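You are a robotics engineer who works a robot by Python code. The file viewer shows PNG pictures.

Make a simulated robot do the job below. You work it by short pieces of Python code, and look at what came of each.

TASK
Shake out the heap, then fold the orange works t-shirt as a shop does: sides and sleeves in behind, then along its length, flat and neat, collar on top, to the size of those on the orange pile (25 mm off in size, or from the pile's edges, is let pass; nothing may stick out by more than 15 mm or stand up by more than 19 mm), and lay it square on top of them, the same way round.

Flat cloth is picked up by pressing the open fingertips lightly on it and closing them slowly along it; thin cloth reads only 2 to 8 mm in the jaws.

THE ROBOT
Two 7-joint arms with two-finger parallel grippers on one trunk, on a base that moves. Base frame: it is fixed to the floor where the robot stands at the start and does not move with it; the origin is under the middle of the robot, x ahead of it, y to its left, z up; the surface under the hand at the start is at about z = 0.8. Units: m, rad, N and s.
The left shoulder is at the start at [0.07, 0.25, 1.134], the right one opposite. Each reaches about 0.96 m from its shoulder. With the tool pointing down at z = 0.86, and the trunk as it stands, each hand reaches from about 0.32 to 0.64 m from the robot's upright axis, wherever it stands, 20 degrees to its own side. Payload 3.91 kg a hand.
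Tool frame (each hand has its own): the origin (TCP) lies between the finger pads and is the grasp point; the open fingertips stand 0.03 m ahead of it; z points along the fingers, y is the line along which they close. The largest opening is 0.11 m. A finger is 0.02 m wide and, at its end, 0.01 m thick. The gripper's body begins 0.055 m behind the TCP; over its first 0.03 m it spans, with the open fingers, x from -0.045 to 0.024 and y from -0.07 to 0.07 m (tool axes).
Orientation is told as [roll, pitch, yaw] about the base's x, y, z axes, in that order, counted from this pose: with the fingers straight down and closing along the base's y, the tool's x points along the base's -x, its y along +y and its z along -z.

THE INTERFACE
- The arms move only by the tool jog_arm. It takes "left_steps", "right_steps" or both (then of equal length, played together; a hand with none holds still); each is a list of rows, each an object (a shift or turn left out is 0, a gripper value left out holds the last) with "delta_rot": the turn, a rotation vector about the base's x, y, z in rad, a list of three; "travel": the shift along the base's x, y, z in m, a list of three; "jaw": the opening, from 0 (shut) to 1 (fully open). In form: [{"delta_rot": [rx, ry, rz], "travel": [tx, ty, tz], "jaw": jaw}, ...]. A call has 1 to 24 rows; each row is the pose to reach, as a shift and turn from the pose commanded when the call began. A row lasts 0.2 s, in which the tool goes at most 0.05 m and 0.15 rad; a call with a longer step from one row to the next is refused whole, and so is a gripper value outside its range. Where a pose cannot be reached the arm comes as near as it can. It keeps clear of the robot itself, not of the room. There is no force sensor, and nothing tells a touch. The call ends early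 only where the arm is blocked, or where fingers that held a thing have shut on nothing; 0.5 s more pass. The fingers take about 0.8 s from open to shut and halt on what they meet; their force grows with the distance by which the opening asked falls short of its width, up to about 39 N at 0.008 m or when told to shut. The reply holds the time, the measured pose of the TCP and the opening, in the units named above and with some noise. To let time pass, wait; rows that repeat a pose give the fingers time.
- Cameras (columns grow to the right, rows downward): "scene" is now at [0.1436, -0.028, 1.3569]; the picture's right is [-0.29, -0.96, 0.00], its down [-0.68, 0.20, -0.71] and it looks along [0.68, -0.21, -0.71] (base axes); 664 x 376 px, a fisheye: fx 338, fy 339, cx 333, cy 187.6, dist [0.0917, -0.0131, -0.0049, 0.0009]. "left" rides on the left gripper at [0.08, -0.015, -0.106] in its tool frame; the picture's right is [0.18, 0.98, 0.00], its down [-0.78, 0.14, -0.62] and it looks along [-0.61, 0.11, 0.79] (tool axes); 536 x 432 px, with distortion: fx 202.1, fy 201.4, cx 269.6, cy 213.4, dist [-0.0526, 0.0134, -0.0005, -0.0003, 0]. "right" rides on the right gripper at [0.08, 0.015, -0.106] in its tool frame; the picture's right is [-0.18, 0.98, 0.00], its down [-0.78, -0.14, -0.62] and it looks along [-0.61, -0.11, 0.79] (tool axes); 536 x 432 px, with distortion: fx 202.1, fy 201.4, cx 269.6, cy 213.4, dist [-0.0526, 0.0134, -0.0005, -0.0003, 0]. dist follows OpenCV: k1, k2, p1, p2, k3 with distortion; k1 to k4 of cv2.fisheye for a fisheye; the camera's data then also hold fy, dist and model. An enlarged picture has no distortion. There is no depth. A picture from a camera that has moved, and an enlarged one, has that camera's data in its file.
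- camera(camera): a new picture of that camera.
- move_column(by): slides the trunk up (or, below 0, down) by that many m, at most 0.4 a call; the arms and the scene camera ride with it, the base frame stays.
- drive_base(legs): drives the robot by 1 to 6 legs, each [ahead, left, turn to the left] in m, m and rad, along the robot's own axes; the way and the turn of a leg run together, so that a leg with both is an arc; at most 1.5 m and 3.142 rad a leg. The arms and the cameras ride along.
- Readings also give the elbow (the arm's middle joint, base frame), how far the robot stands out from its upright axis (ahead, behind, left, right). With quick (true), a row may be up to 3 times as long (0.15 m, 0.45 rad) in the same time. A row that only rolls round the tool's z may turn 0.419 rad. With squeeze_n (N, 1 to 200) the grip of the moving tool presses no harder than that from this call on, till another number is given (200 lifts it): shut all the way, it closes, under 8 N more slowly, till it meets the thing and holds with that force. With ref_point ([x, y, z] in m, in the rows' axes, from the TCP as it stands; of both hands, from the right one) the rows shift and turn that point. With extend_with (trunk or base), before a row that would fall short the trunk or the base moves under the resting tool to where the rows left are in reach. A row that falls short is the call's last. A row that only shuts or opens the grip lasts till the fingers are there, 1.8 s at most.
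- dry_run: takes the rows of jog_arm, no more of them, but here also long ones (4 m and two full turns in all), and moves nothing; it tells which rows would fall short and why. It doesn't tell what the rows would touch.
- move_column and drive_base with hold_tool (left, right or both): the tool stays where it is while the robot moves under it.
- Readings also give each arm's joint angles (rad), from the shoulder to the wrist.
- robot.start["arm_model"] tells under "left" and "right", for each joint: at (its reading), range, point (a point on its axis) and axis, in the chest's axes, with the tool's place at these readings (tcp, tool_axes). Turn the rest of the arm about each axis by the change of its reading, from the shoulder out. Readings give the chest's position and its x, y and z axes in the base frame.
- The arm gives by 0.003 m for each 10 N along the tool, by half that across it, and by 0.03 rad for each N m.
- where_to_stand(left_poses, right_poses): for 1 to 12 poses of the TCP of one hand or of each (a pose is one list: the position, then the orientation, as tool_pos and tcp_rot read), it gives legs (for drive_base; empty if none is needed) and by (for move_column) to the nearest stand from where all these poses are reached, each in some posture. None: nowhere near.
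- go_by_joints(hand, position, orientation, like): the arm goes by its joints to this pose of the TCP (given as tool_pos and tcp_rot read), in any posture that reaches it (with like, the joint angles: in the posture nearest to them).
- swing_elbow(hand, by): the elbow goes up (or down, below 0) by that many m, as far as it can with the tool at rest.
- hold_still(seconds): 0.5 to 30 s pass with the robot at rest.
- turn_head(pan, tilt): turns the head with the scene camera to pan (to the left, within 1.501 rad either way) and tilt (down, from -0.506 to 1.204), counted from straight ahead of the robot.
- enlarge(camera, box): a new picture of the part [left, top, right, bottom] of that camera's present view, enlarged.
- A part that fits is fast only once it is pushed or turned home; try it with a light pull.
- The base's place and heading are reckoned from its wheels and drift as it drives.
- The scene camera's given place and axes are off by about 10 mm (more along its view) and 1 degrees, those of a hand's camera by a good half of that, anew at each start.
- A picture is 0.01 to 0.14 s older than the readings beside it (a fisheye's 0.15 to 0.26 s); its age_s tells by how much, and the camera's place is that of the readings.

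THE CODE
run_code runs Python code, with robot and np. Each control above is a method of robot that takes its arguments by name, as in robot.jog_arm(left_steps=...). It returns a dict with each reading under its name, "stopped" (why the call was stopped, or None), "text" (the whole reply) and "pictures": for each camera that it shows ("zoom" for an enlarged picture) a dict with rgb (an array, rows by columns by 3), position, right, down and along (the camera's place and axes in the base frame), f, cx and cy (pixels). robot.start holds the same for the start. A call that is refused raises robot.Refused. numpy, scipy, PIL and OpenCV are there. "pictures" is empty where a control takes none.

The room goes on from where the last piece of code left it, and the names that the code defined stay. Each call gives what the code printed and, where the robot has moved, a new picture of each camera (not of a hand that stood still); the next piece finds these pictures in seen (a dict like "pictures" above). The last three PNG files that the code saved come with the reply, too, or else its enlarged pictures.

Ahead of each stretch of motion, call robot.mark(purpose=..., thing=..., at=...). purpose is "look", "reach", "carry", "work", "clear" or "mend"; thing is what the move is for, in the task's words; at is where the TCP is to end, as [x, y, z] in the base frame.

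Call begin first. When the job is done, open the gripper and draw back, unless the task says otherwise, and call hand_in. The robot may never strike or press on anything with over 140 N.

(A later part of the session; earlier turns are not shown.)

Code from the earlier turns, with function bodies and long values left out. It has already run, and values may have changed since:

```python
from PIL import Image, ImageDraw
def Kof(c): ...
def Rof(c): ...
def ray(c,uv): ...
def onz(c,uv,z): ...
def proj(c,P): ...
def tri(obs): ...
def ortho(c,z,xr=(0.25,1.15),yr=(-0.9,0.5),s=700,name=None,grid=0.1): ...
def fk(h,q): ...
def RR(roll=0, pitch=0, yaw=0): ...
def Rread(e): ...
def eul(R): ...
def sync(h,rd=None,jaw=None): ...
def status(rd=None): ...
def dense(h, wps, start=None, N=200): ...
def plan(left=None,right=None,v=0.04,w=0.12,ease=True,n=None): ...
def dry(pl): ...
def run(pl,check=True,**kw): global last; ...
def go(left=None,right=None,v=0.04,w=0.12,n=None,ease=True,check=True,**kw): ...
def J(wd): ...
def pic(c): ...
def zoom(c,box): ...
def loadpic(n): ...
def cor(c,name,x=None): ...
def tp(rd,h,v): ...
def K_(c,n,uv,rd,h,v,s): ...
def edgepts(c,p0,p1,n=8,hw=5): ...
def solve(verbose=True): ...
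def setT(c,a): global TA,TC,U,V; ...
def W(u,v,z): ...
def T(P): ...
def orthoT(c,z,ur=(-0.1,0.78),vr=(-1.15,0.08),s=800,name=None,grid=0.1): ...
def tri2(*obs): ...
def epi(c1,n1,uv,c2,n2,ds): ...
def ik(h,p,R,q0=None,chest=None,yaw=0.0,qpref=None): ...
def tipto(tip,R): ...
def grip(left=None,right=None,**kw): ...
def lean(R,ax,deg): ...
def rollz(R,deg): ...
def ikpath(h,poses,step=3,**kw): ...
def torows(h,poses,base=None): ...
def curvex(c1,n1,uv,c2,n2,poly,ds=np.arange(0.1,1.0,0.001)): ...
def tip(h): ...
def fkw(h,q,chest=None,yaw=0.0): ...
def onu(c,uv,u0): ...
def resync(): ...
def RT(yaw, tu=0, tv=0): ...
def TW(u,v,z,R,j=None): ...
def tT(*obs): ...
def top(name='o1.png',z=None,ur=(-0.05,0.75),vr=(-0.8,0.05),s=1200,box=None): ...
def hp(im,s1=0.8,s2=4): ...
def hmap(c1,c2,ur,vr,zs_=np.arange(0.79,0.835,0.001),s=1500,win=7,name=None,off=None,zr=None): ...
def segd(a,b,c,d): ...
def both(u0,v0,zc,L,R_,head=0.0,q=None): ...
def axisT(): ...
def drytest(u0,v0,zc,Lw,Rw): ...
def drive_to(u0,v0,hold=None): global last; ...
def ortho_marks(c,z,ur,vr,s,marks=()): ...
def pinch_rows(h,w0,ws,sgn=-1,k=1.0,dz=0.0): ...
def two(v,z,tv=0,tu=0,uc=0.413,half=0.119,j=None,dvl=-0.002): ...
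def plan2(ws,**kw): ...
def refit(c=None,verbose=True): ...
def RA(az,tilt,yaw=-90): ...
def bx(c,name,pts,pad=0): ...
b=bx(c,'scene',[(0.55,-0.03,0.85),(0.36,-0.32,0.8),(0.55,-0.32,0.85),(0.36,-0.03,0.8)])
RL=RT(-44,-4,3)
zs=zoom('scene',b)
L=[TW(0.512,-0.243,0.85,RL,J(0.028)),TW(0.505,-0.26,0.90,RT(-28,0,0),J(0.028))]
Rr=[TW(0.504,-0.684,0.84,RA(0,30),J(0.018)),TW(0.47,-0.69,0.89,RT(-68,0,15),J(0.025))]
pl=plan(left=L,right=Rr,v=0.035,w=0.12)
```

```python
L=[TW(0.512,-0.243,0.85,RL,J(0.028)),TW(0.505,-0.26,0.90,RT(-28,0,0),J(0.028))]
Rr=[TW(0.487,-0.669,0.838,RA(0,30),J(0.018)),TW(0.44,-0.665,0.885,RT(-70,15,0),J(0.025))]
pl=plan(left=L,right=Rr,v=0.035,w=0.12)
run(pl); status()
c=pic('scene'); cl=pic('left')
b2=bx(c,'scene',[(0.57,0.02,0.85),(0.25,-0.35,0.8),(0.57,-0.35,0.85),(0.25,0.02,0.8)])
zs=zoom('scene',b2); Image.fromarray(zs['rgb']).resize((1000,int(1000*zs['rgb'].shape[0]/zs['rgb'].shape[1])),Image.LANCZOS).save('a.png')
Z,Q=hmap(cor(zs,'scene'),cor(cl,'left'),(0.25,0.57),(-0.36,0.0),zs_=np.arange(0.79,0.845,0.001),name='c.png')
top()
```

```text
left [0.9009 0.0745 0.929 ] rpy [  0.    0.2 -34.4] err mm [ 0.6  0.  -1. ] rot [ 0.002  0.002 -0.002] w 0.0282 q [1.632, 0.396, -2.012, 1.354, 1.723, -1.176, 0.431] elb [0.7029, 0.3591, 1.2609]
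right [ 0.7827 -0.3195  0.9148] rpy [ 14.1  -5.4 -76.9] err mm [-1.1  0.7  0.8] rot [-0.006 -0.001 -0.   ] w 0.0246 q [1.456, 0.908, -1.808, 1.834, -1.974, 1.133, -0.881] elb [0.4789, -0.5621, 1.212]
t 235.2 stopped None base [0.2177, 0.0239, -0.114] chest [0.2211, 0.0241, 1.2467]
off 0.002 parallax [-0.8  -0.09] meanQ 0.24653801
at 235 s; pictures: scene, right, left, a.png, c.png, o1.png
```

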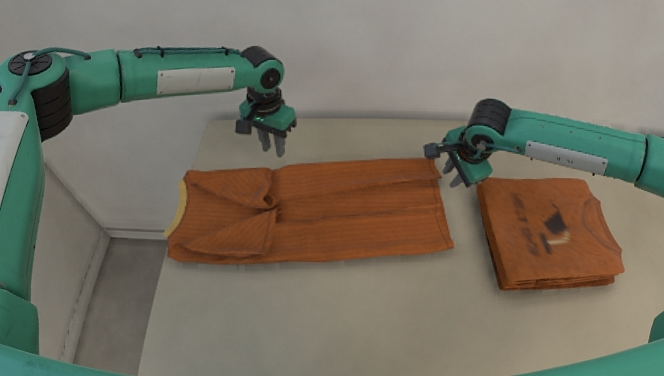

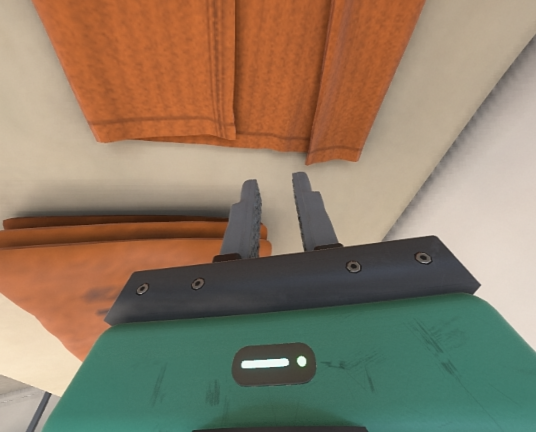

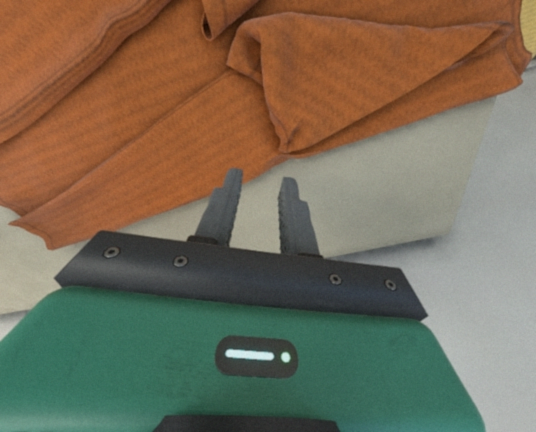

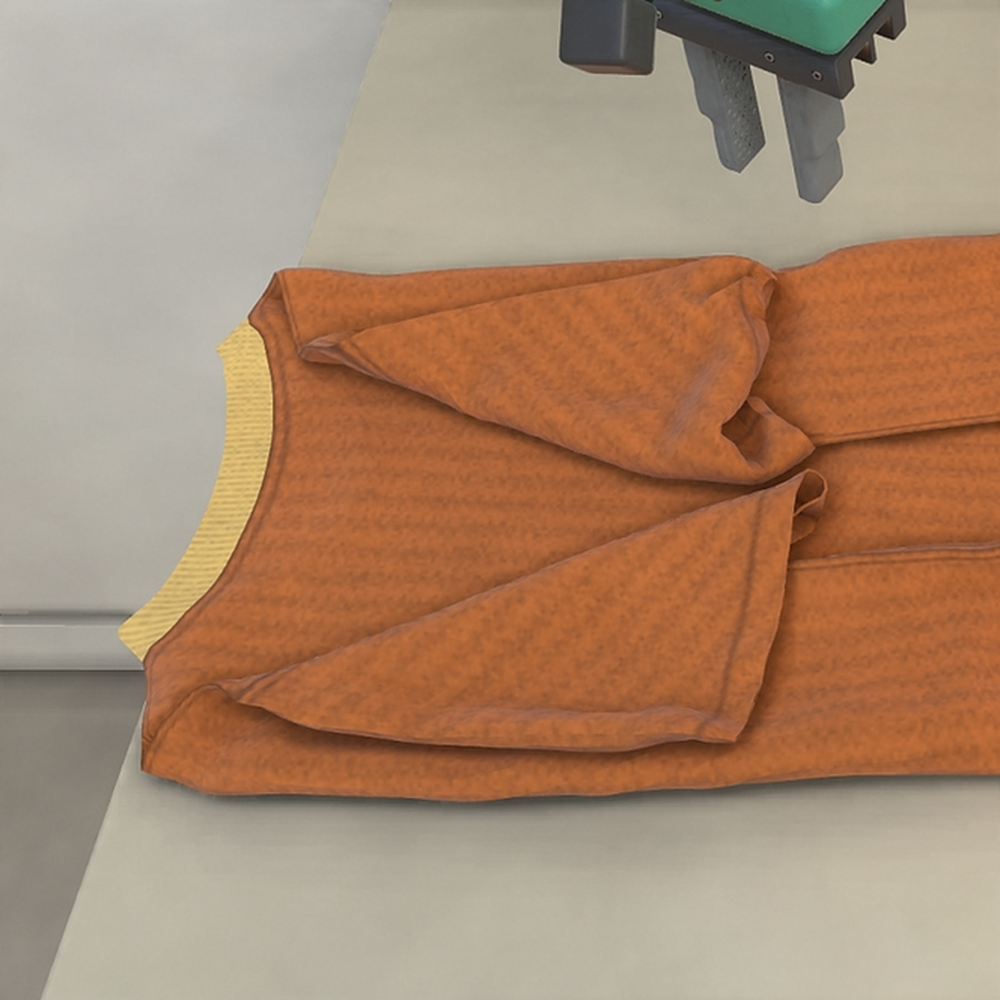

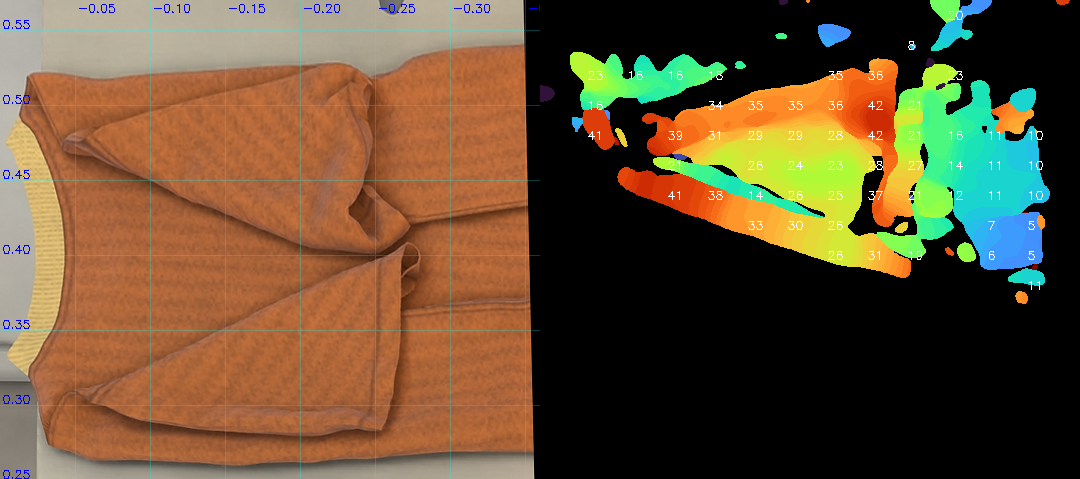

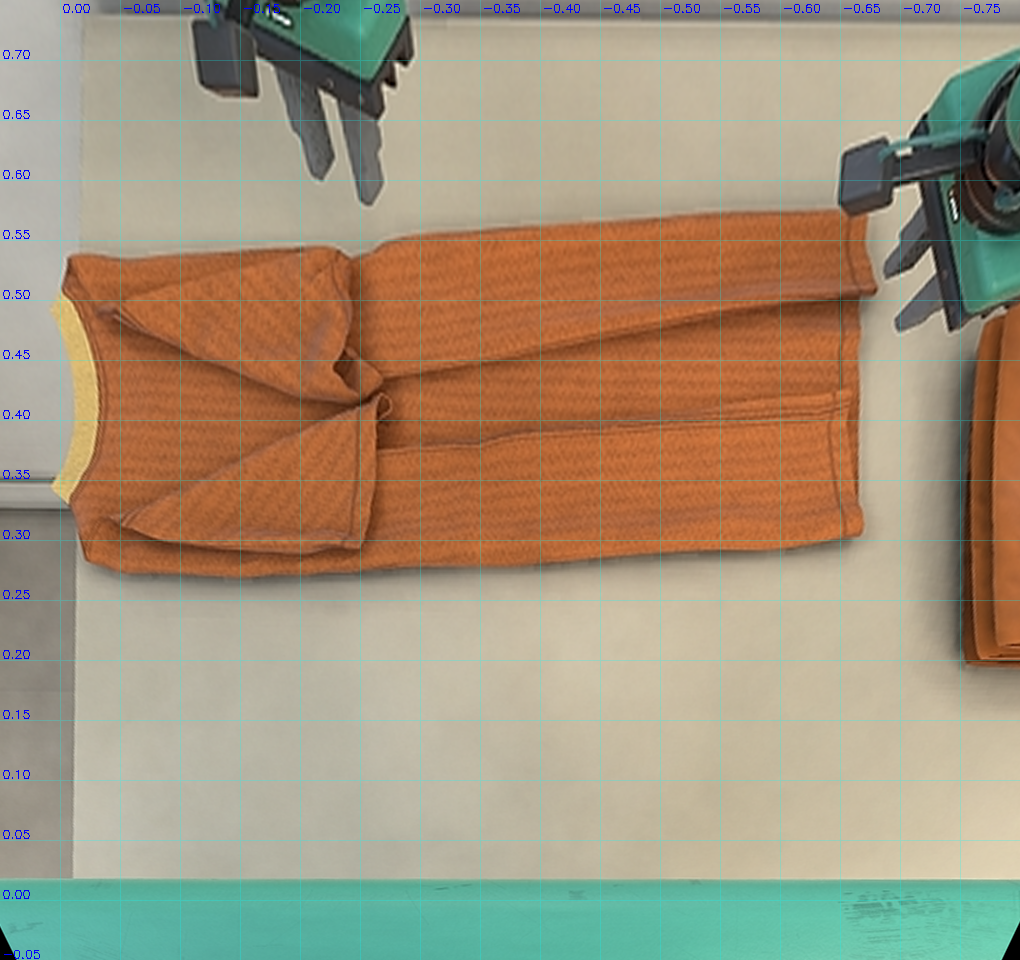

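```python
zl=zoom('left',[190,0,536,200]); Image.fromarray(zl['rgb']).resize((1300,int(1300*zl['rgb'].shape[0]/zl['rgb'].shape[1])),Image.LANCZOS).save('b.png')
b3=bx(c,'scene',[(0.55,-0.16,0.85),(0.39,-0.32,0.8),(0.55,-0.32,0.85),(0.39,-0.16,0.8)])
z3=zoom('scene',b3); Image.fromarray(z3['rgb']).resize((900,int(900*z3['rgb'].shape[0]/z3['rgb'].shape[1])),Image.LANCZOS).save('a.png')
Z,Q=hmap(cor(zs,'scene'),cor(zl,'left'),(0.39,0.56),(-0.32,0.0),zs_=np.arange(0.795,0.845,0.001),s=2200,win=7,name='c.png')
```

```text
off 0.002 parallax [-0.59 -0.02] meanQ 0.43552348
at 235 s; pictures: b.png, a.png, c.png
```

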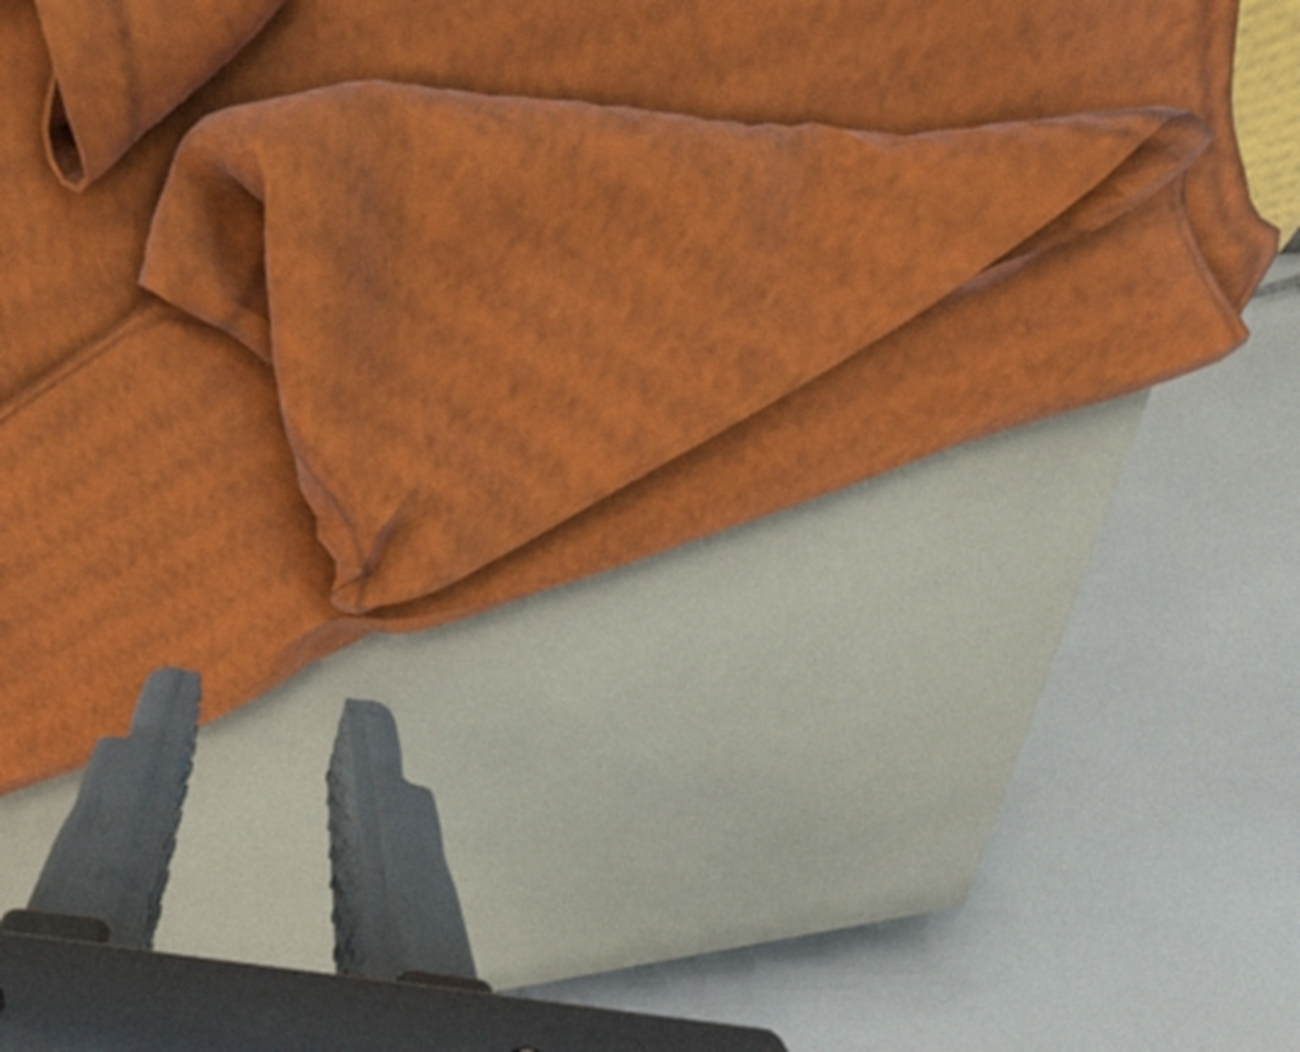

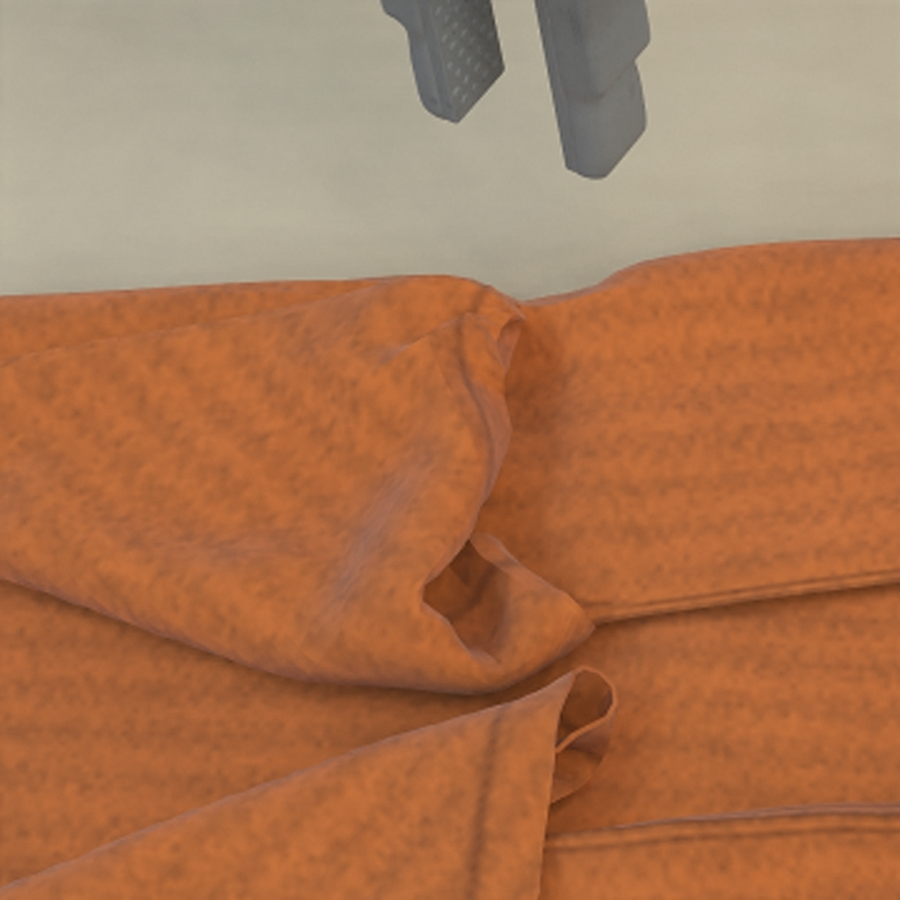

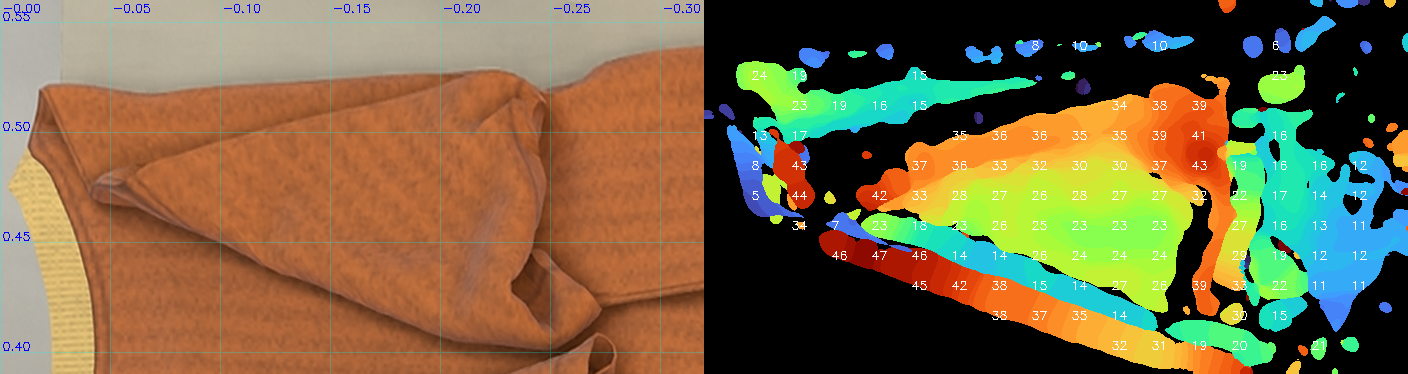

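```python
R0=RT(0,8)
robot.mark(purpose='work',thing='far sleeve of the orange works t-shirt (pat flat)',at=list(map(float,TW(0.50,-0.21,0.810,R0)[0])))
go(left=[TW(0.50,-0.215,0.862,R0,J(0.045)),TW(0.499,-0.208,0.845,R0,J(0.045))],v=0.035,w=0.13)
go(left=[TW(0.499,-0.208,0.811,R0,J(0.045))],v=0.012); status()
go(left=[TW(0.499,-0.208,0.85,R0,J(0.045)),TW(0.492,-0.15,0.865,R0,J(0.05)),TW(0.485,-0.088,0.852,R0,J(0.05))],v=0.03)
c=pic('scene'); cl=pic('left')
zs=zoom('scene',b2); Image.fromarray(zs['rgb']).resize((1000,int(1000*zs['rgb'].shape[0]/zs['rgb'].shape[1])),Image.LANCZOS).save('a.png')
Z,Q=hmap(cor(zs,'scene'),cor(cl,'left'),(0.39,0.56),(-0.32,0.0),zs_=np.arange(0.795,0.845,0.001),s=2200,win=7,name='c.png')
```

```text
left [0.8955 0.1278 0.8401] rpy [ 0.  -8.  -6.3] err mm [-0.3  0.5 -0.6] rot [-0.008 -0.14  -0.11 ] w 0.0451 q [1.536, 0.49, -2.108, 1.435, 1.475, -0.937, 1.026] elb [0.692, 0.3961, 1.225]
right [ 0.7828 -0.3193  0.9148] rpy [ 14.2  -5.4 -77. ] err mm [-1.   0.9  0.8] rot [-0.11  -0.032 -0.142] w 0.0246 q [1.456, 0.908, -1.808, 1.833, -1.974, 1.131, -0.88] elb [0.4789, -0.5621, 1.212]
t 238.2 stopped None base [0.2177, 0.0239, -0.114] chest [0.2209, 0.0244, 1.2469]
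off 0.002 parallax [-0.24 -0.79] meanQ 0.4648362
at 240 s; pictures: scene, left, a.png, c.png
```

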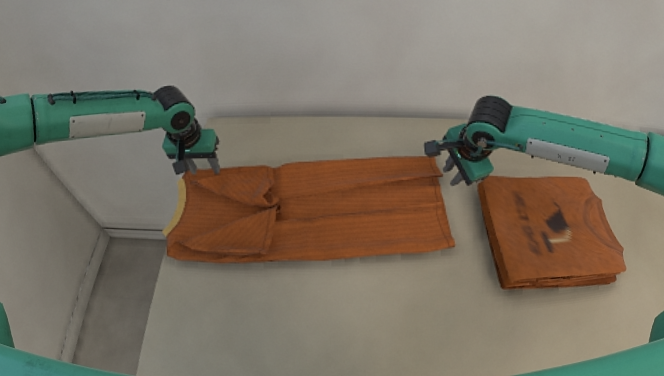

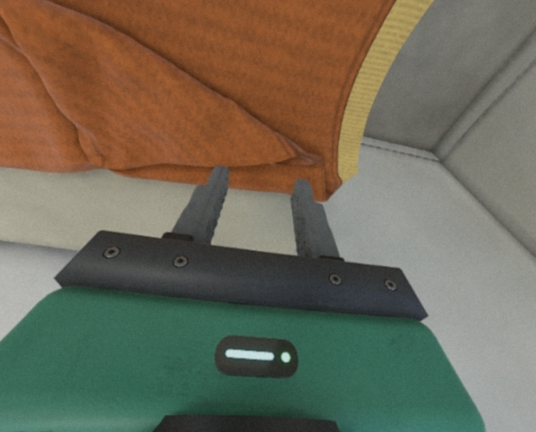

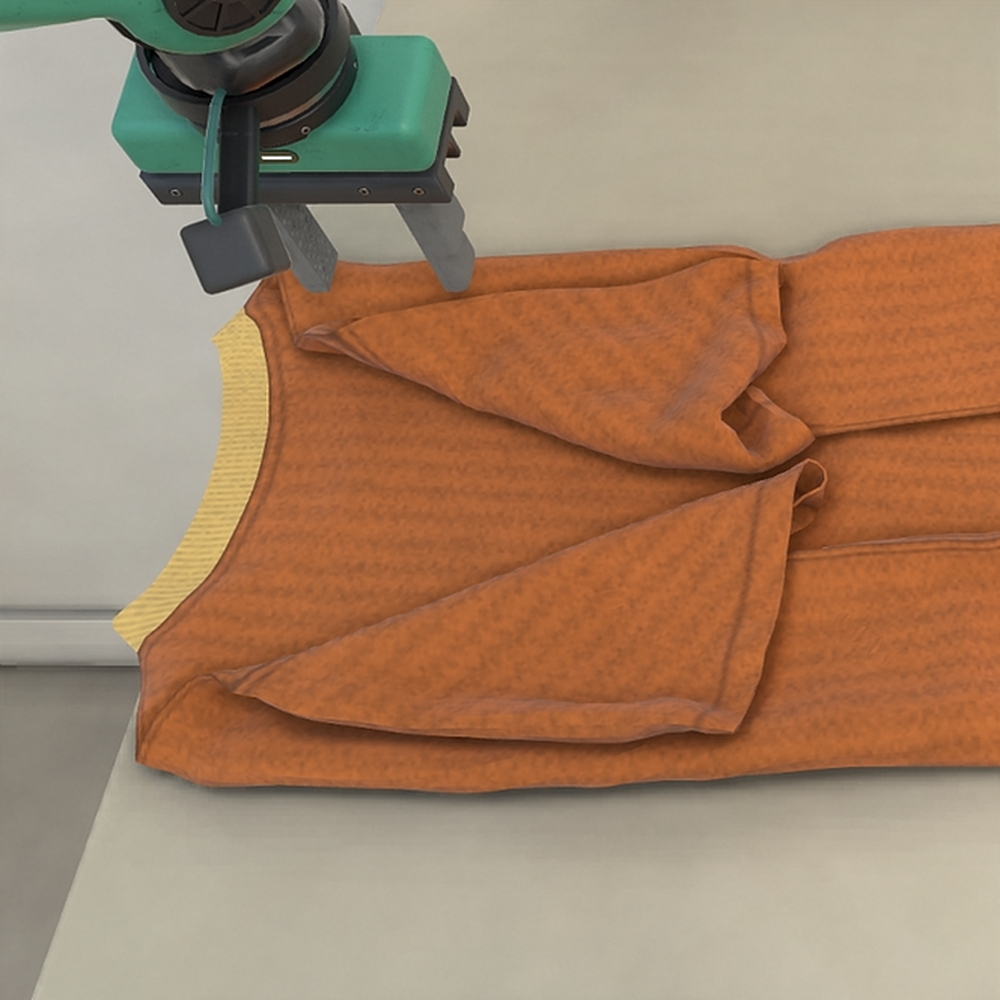

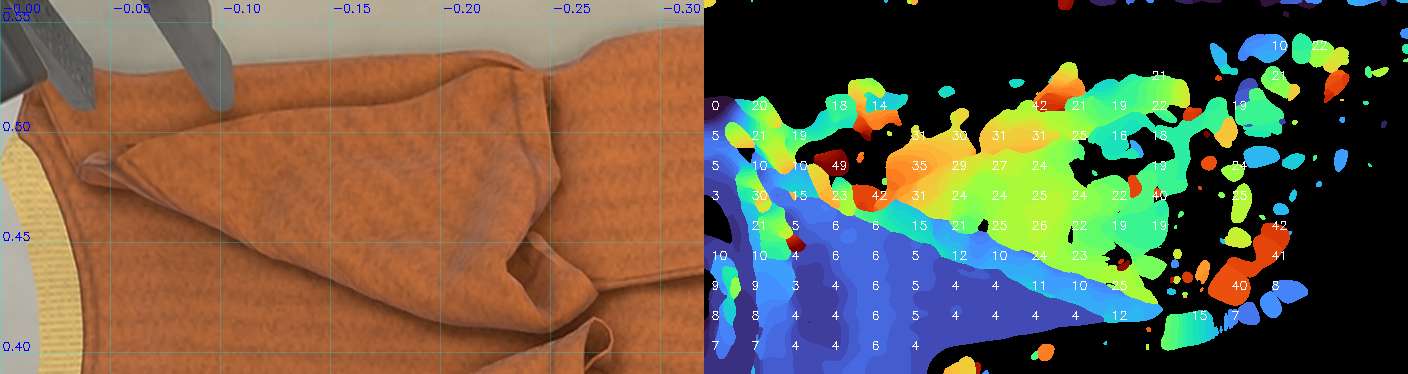

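```python
Rp=R0.copy(); R0=np.diag([-1.,1.,-1.])
print(np.abs(RT(0,8)-Rp).max()); status()
```

```text
0.0
left [0.8956 0.2489 0.8812] rpy [-0.1 -8.  -6.3] err mm [ 0.6  0.8 -0.5] rot [-0.001 -0.    -0.001] w 0.048 q [1.662, 0.745, -2.164, 1.559, 1.532, -0.941, 0.843] elb [0.647, 0.4878, 1.258]
right [ 0.7827 -0.319   0.9152] rpy [ 14.2  -5.4 -77. ] err mm [-1.1  1.2  1.2] rot [-0.006 -0.003 -0.002] w 0.0246 q [1.464, 0.911, -1.803, 1.838, -1.965, 1.141, -0.883] elb [0.4782, -0.5629, 1.2091]
t 240.0 stopped None base [0.2177, 0.0239, -0.114] chest [0.2207, 0.0248, 1.2408]
at 240 s; pictures: none, as the robot has not moved
```

```python
robot.mark(purpose='work',thing='far shoulder of the orange works t-shirt (pat flat)',at=list(map(float,TW(0.487,-0.088,0.811,Rp)[0])))
go(left=[TW(0.487,-0.088,0.811,Rp,J(0.05))],v=0.012); status()
go(left=[TW(0.487,-0.088,0.845,Rp,J(0.05)),TW(0.49,-0.14,0.885,Rp,J(0.05))],v=0.03)
c=pic('scene'); cl=pic('left')
zs=zoom('scene',b2); Image.fromarray(zs['rgb']).resize((1000,int(1000*zs['rgb'].shape[0]/zs['rgb'].shape[1])),Image.LANCZOS).save('a.png')
Z,Q=hmap(cor(zs,'scene'),cor(cl,'left'),(0.33,0.56),(-0.32,0.0),zs_=np.arange(0.795,0.845,0.001),s=2000,win=7,name='c.png')
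```

```text
left [0.8972 0.2482 0.8406] rpy [ 0.  -8.  -6.3] err mm [ 0.2  0.3 -0.1] rot [-0.    -0.    -0.001] w 0.048 q [1.581, 0.716, -2.161, 1.499, 1.499, -0.892, 0.845] elb [0.6541, 0.478, 1.234]
right [ 0.7827 -0.3191  0.9149] rpy [ 14.2  -5.4 -77. ] err mm [-1.1  1.1  0.9] rot [-0.006 -0.003 -0.002] w 0.0246 q [1.464, 0.911, -1.803, 1.838, -1.965, 1.14, -0.883] elb [0.4782, -0.5629, 1.2091]
t 241.2 stopped None base [0.2177, 0.0239, -0.114] chest [0.2209, 0.0247, 1.2409]
off 0.001 parallax [-0.48 -0.43] meanQ 0.43284908
at 243 s; pictures: scene, left, a.png, c.png
```

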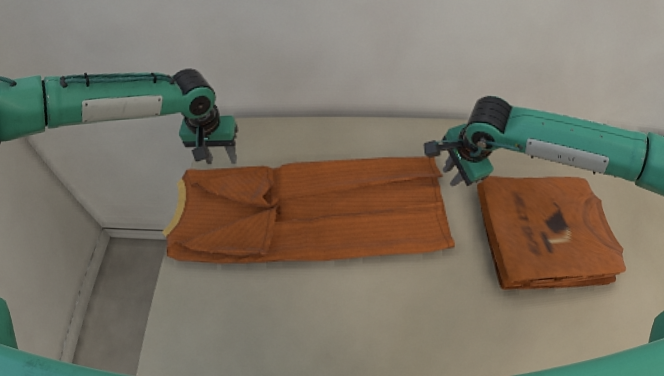

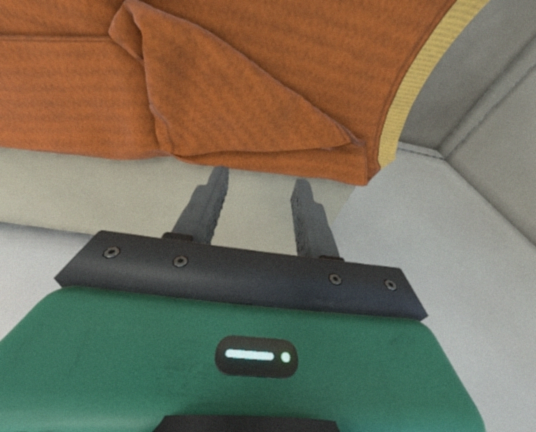

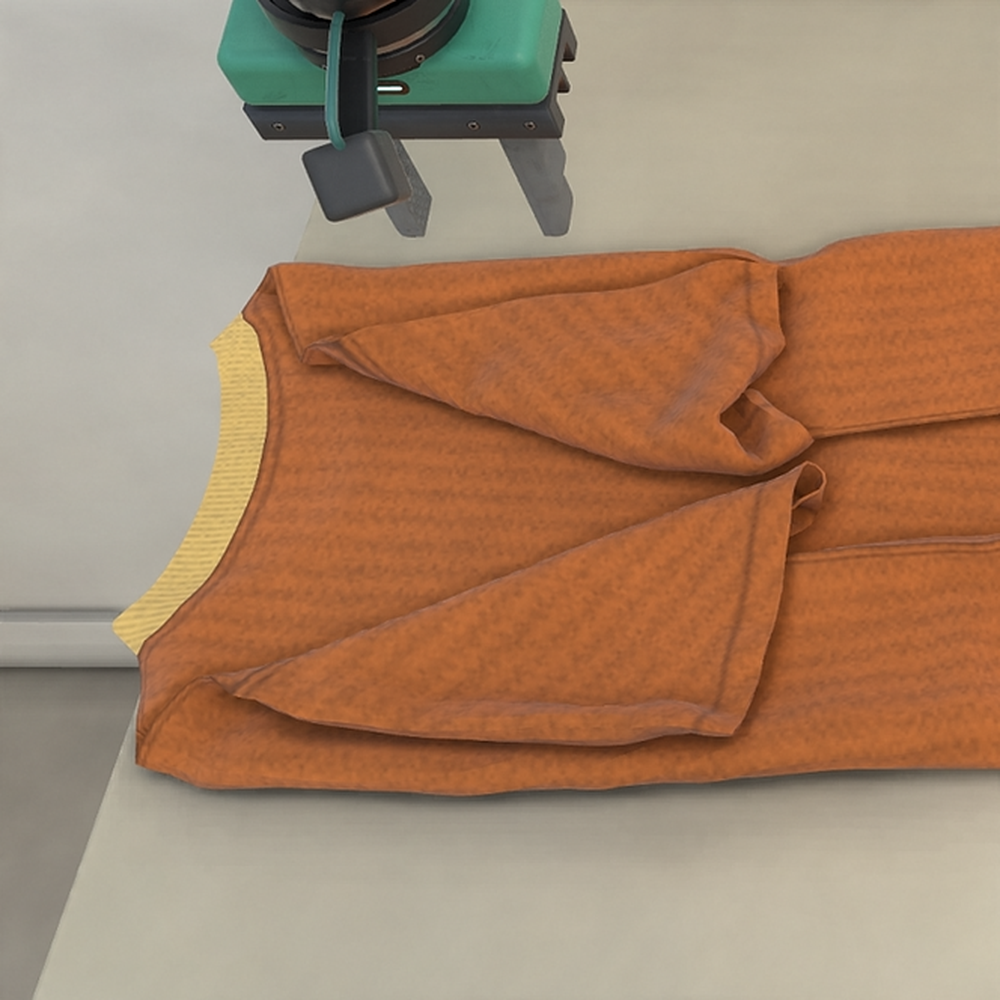

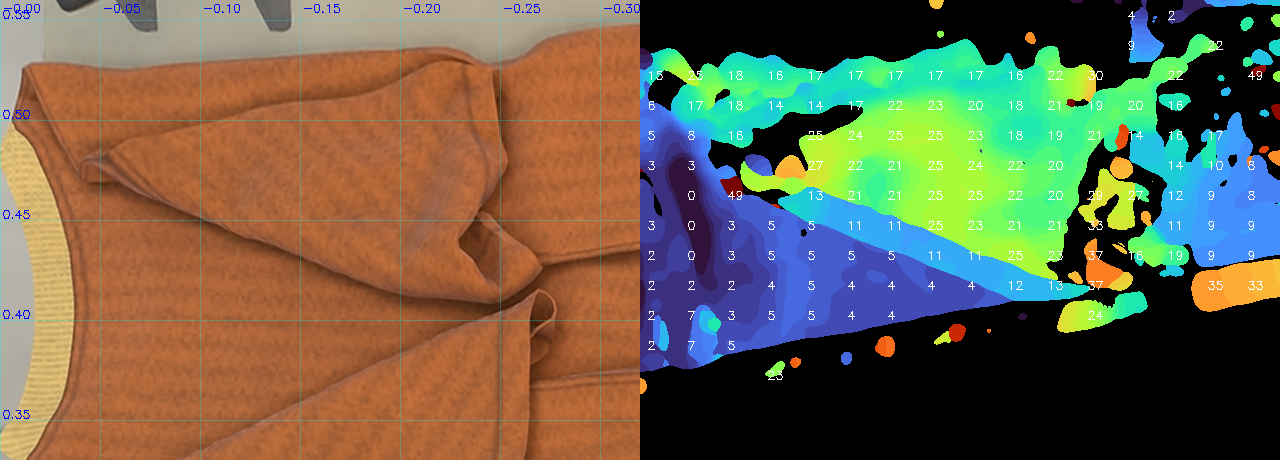

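```python
def pr(v,z,uc,half=0.107,tv=0,tu=0,j=None,dvl=0.0): return two(v,z,tv,tu,uc,half,j,dvl)
def tst(u0,v0,zc,ws): 
    return drytest(u0,v0,zc,[w[0] for w in ws],[w[1] for w in ws])
for tu in (0,10):
  for u0 in (-0.168,-0.20):
    print('A',tu,u0,tst(u0,-0.645,1.241,[pr(-0.645,0.85,0.437,tu=tu),pr(-0.672,0.803,0.437,tu=tu),pr(-0.52,0.945,0.43,tu=tu),pr(-0.365,1.085,0.42,tu=tu)]))
  print('B',tu,tst(-0.205,-0.285,1.241,[pr(-0.3,0.95,0.42,tu=tu),pr(-0.365,1.085,0.42,tu=tu),pr(-0.21,0.945,0.41,tu=tu),pr(-0.06,0.805,0.402,tu=tu)]))
```

```text
A 0 -0.168 every row is in reach
A 0 -0.2 every row is in reach
B 0 every row is in reach
A 10 -0.168 every row is in reach
A 10 -0.2 every row is in reach
B 10 every row is in reach
at 243 s; pictures: scene
```

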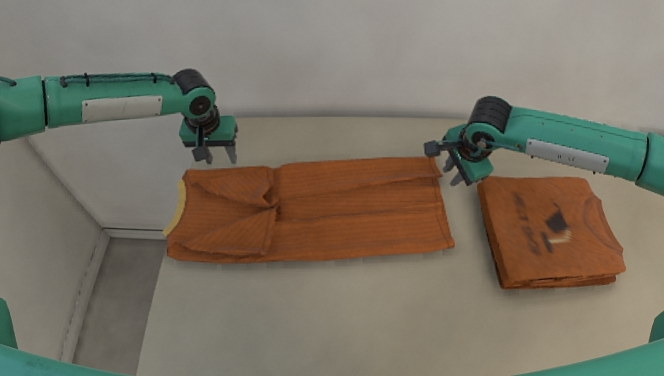

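```python
robot.mark(purpose='work',thing='far cuff of the orange works t-shirt (pat flat)',at=list(map(float,TW(0.44,-0.236,0.813,RT(0))[0])))
Rz=RT(0)
go(left=[TW(0.455,-0.21,0.872,RT(0,3),J(0.018)),TW(0.441,-0.236,0.848,Rz,J(0.012))],
   right=[TW(0.39,-0.66,0.885,RT(-35,7),J(0.028)),TW(0.332,-0.655,0.87,Rz,J(0.03))],v=0.035,w=0.14)
go(left=[TW(0.441,-0.236,0.813,Rz,J(0.012))],v=0.012); status()
robot.mark(purpose='reach',thing='hem corners of the orange works t-shirt',at=list(map(float,TW(0.543,-0.66,0.87,Rz)[0])))
go(left=[TW(0.441,-0.236,0.848,Rz,J(0.012)),TW(0.48,-0.30,0.875,Rz,J(0.022)),TW(0.562,-0.398,0.875,Rz,J(0.03))],v=0.04)
c=pic('scene'); cl=pic('left')
zs=zoom('scene',b2); Image.fromarray(zs['rgb']).resize((1000,int(1000*zs['rgb'].shape[0]/zs['rgb'].shape[1])),Image.LANCZOS).save('a.png')
zsA=zs
drive_to(-0.188,-0.645,hold='right')
status()
top(vr=(-1.15,0.05),s=900)
```

```text
left [0.8393 0.1056 0.8423] rpy [ 0.1 -0.1 -6.2] err mm [ 0.   0.3 -0.7] rot [ 0.002 -0.002  0.001] w 0.0122 q [1.566, 0.471, -2.122, 1.534, 1.581, -1.016, 1.068] elb [0.6951, 0.389, 1.2289]
right [ 0.684  -0.2986  0.9006] rpy [ 0.  -0.2 -6.3] err mm [-1.3  0.7  0.6] rot [-0.    -0.004 -0.001] w 0.0307 q [1.524, 0.949, -1.927, 1.993, -1.773, 1.222, -2.061] elb [0.4661, -0.5709, 1.2222]
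t 246.4 stopped None base [0.2177, 0.0239, -0.114] chest [0.2206, 0.0241, 1.2408]
axis [-0.19 -0.65  0.  ] head -0.6 stopped None tips [[ 0.542 -0.665  0.875]] [[ 0.331 -0.661  0.871]]
left [ 0.8926 -0.3321  0.9046] rpy [ 0.1 -0.1 -6.3] err mm [0. 0. 0.] rot [0. 0. 0.] w 0.0291 q [1.52, -0.005, -1.976, 0.829, 1.81, -1.237, 0.813] elb [0.6589, -0.0639, 1.2141]
right [ 0.6832 -0.3054  0.9013] rpy [ 0.1 -0.1 -6.5] err mm [0. 0. 0.] rot [0. 0. 0.] w 0.0307 q [1.464, 0.323, -1.831, 1.737, -1.73, 1.297, -1.696] elb [0.574, -0.646, 1.1959]
t 254.7 stopped None base [0.1672, -0.2374, -0.119] chest [0.1719, -0.2381, 1.2415]
at 255 s; pictures: scene, right, left, a.png, o1.png
```

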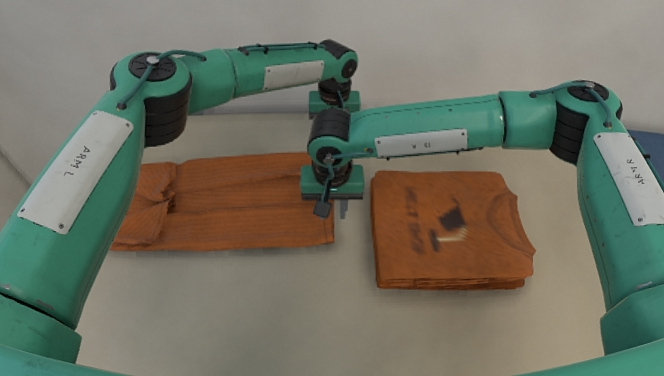

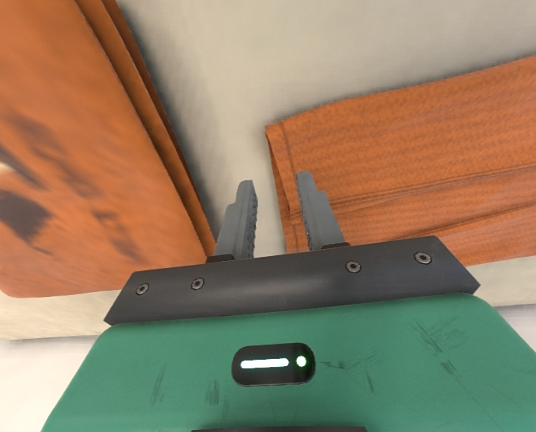

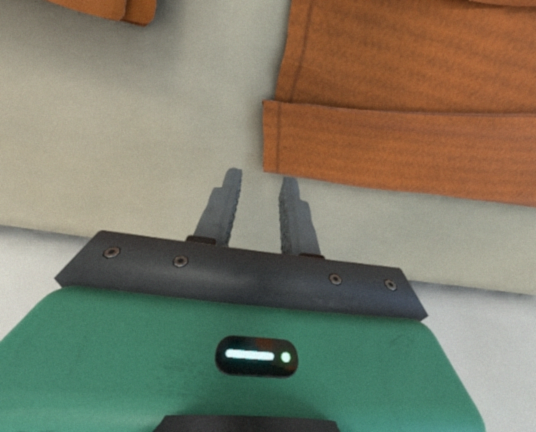

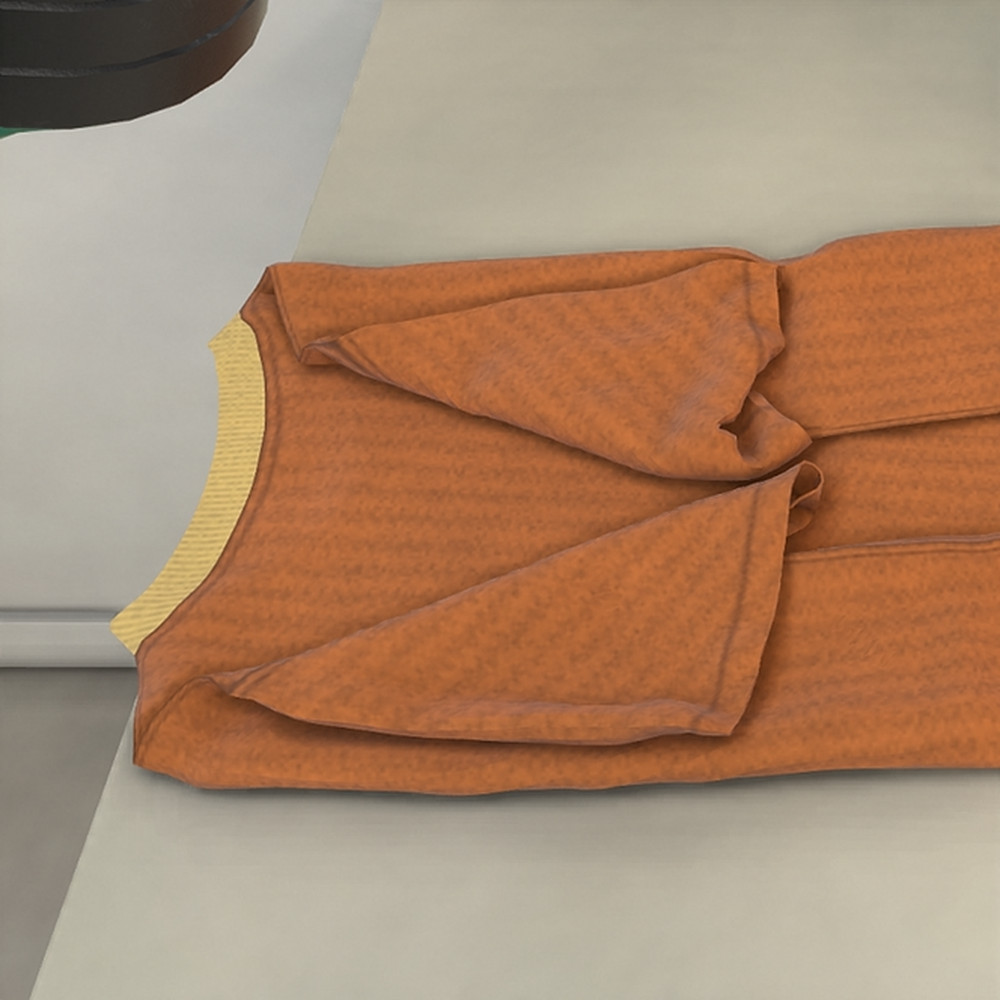

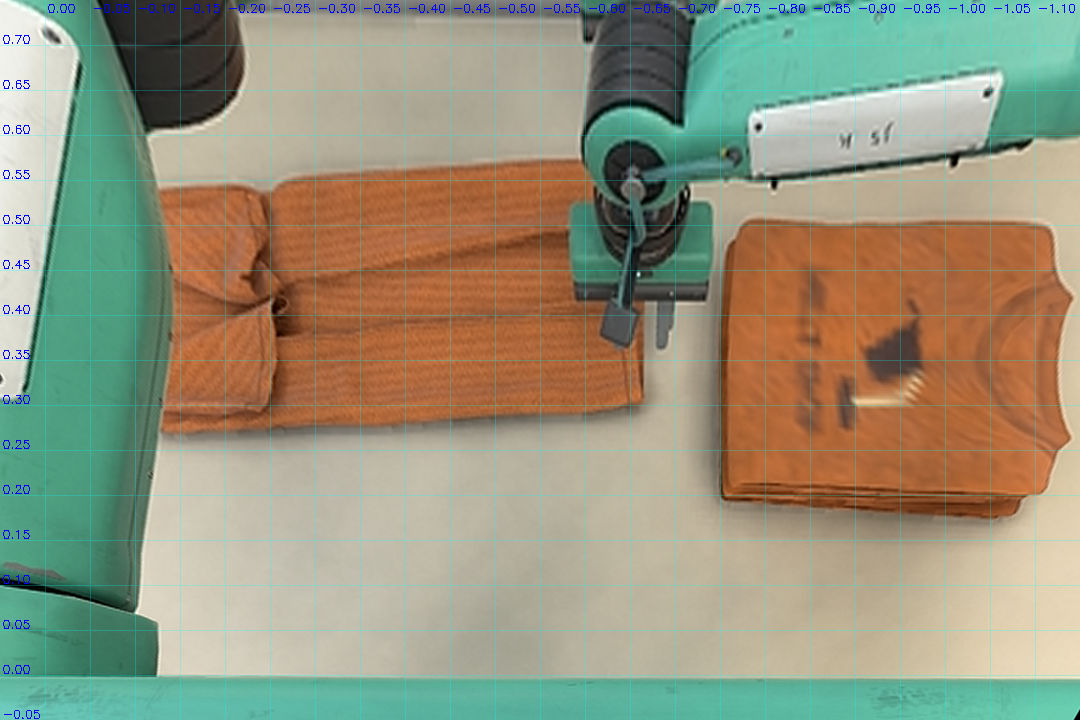

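```python
cl=pic('left'); cr=pic('right')
zl=zoom('left',[190,60,370,240]); zr=zoom('right',[190,80,370,260])
a=orthoT(cor(zl,'left'),0.805,(0.47,0.60),(-0.72,-0.60),4000,None,0.01)
b_=orthoT(cor(zr,'right'),0.805,(0.27,0.40),(-0.72,-0.60),4000,None,0.01)
Image.fromarray(np.hstack([a,b_])).save('a.png')
Image.fromarray(np.hstack([zl['rgb'],zr['rgb']])).save('b.png')
```

```text
at 255 s; pictures: a.png, b.png
```

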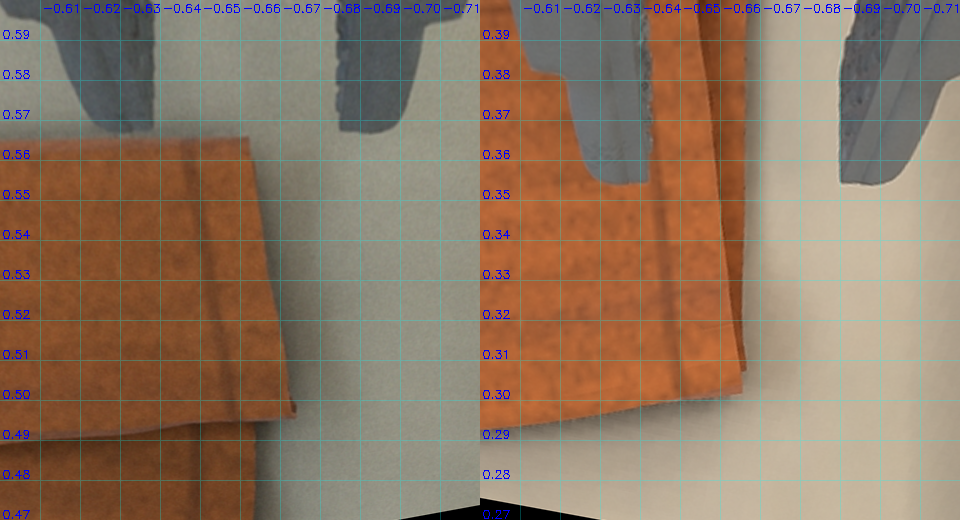

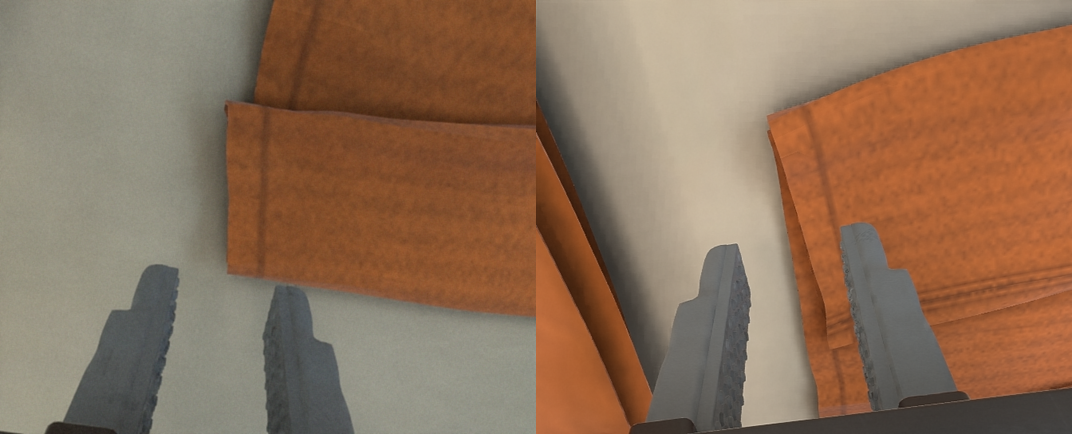

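```python
robot.mark(purpose='reach',thing='hem corners of the orange works t-shirt',at=list(map(float,TW(0.538,-0.657,0.80,Rz)[0])))
j=J(0.034)
go(left=[TW(0.538,-0.657,0.825,Rz,j)],right=[TW(0.327,-0.658,0.825,Rz,j)],v=0.03)
go(left=[TW(0.538,-0.657,0.8005,Rz,j)],right=[TW(0.327,-0.658,0.802,Rz,j)],v=0.012); status()
zl=zoom('left',[190,100,350,260]); zr=zoom('right',[190,100,350,260])
Image.fromarray(np.hstack([zl['rgb'],zr['rgb']])).save('b.png')
```

```text
left [ 0.8893 -0.3237  0.8318] rpy [ 0.2  0.  -6.3] err mm [-0.5  0.   1.3] rot [ 0.003 -0.    -0.001] w 0.033 q [1.395, -0.031, -1.976, 0.728, 1.749, -1.175, 0.768] elb [0.6501, -0.0731, 1.1638]
right [ 0.681  -0.3011  0.8345] rpy [ 0.4 -0.1 -6.4] err mm [1.  0.7 2.5] rot [ 0.007 -0.003 -0.003] w 0.0336 q [1.365, 0.288, -1.883, 1.653, -1.815, 1.218, -1.707] elb [0.5719, -0.632, 1.1568]
t 257.7 stopped None base [0.1672, -0.2373, -0.119] chest [0.1708, -0.2383, 1.2416]
at 258 s; pictures: scene, right, left, b.png
```

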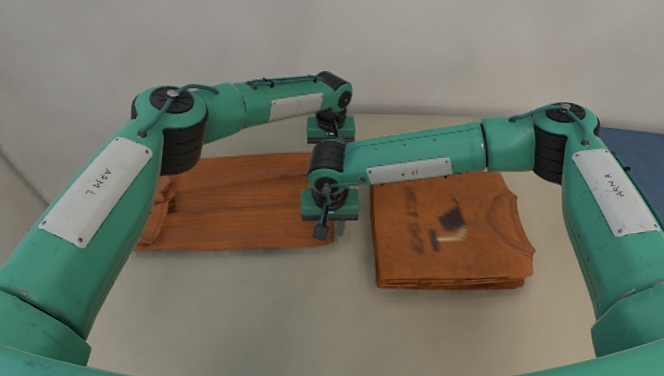

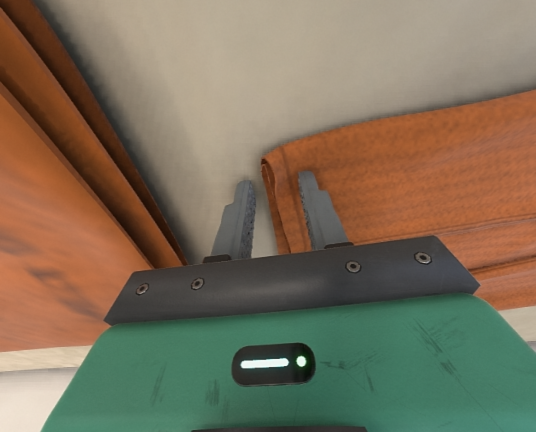

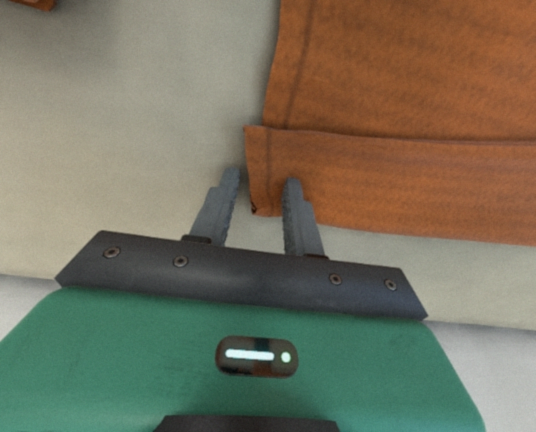

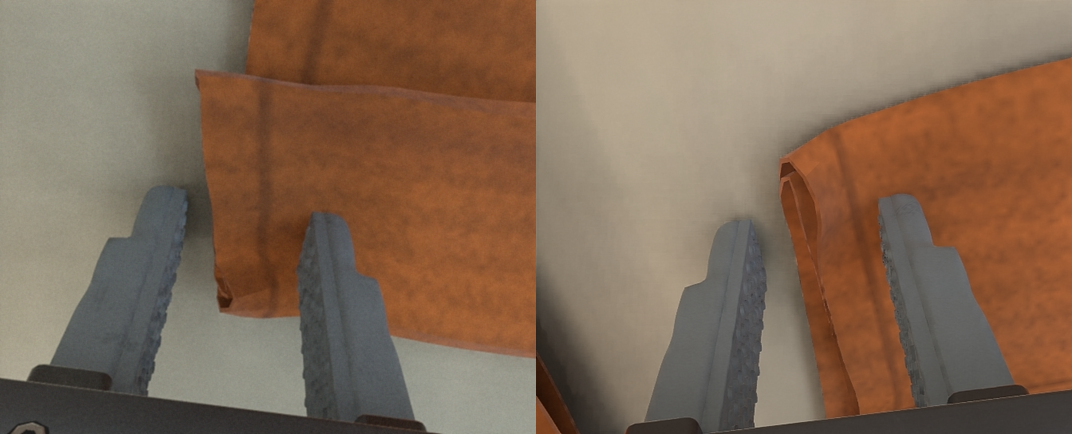

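```python
robot.mark(purpose='work',thing='hem corners of the orange works t-shirt (pinch)',at=list(map(float,TW(0.538,-0.643,0.80,Rz)[0])))
Rt=RT(0,0,4)
ws=[0.030,0.024,0.018,0.012,0.006,0.0]
def prow(u,vin,z,ws,R,sg): # vin: inner finger's inner face; sg=+1 if the inner finger is on the +v side
    return [TW(u,vin-sg*max(w,0.005)/2,z,R,J(w) if w>0 else 0.0) for w in ws]
pl={'left':prow(0.538,-0.640,0.7998,ws,Rt,1),'right':prow(0.327,-0.641,0.802,ws,Rt,1)}
run(pl); grip(left=0.0,right=0.0); status()
zl=zoom('left',[190,100,350,260]); zr=zoom('right',[190,100,350,260])
Image.fromarray(np.hstack([zl['rgb'],zr['rgb']])).save('b.png')
```

```text
widths 0.0029 0.0064 t 264.4
left [ 0.8909 -0.3122  0.8311] rpy [ 3.8  0.1 -6.4] err mm [-0.3 -0.8  1.4] rot [-0.004  0.002 -0.002] w 0.0029 q [1.408, -0.042, -2.025, 0.719, 1.756, -1.201, 0.773] elb [0.65, -0.0771, 1.169]
right [ 0.6822 -0.2899  0.8341] rpy [ 4.3 -0.3 -6.3] err mm [ 0.9 -0.5  2.2] rot [ 0.005 -0.006 -0.001] w 0.0064 q [1.347, 0.297, -1.862, 1.656, -1.826, 1.166, -1.716] elb [0.5702, -0.635, 1.1501]
t 264.4 stopped None base [0.1672, -0.2373, -0.119] chest [0.1708, -0.2384, 1.2415]
at 264 s; pictures: scene, right, left, b.png
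```

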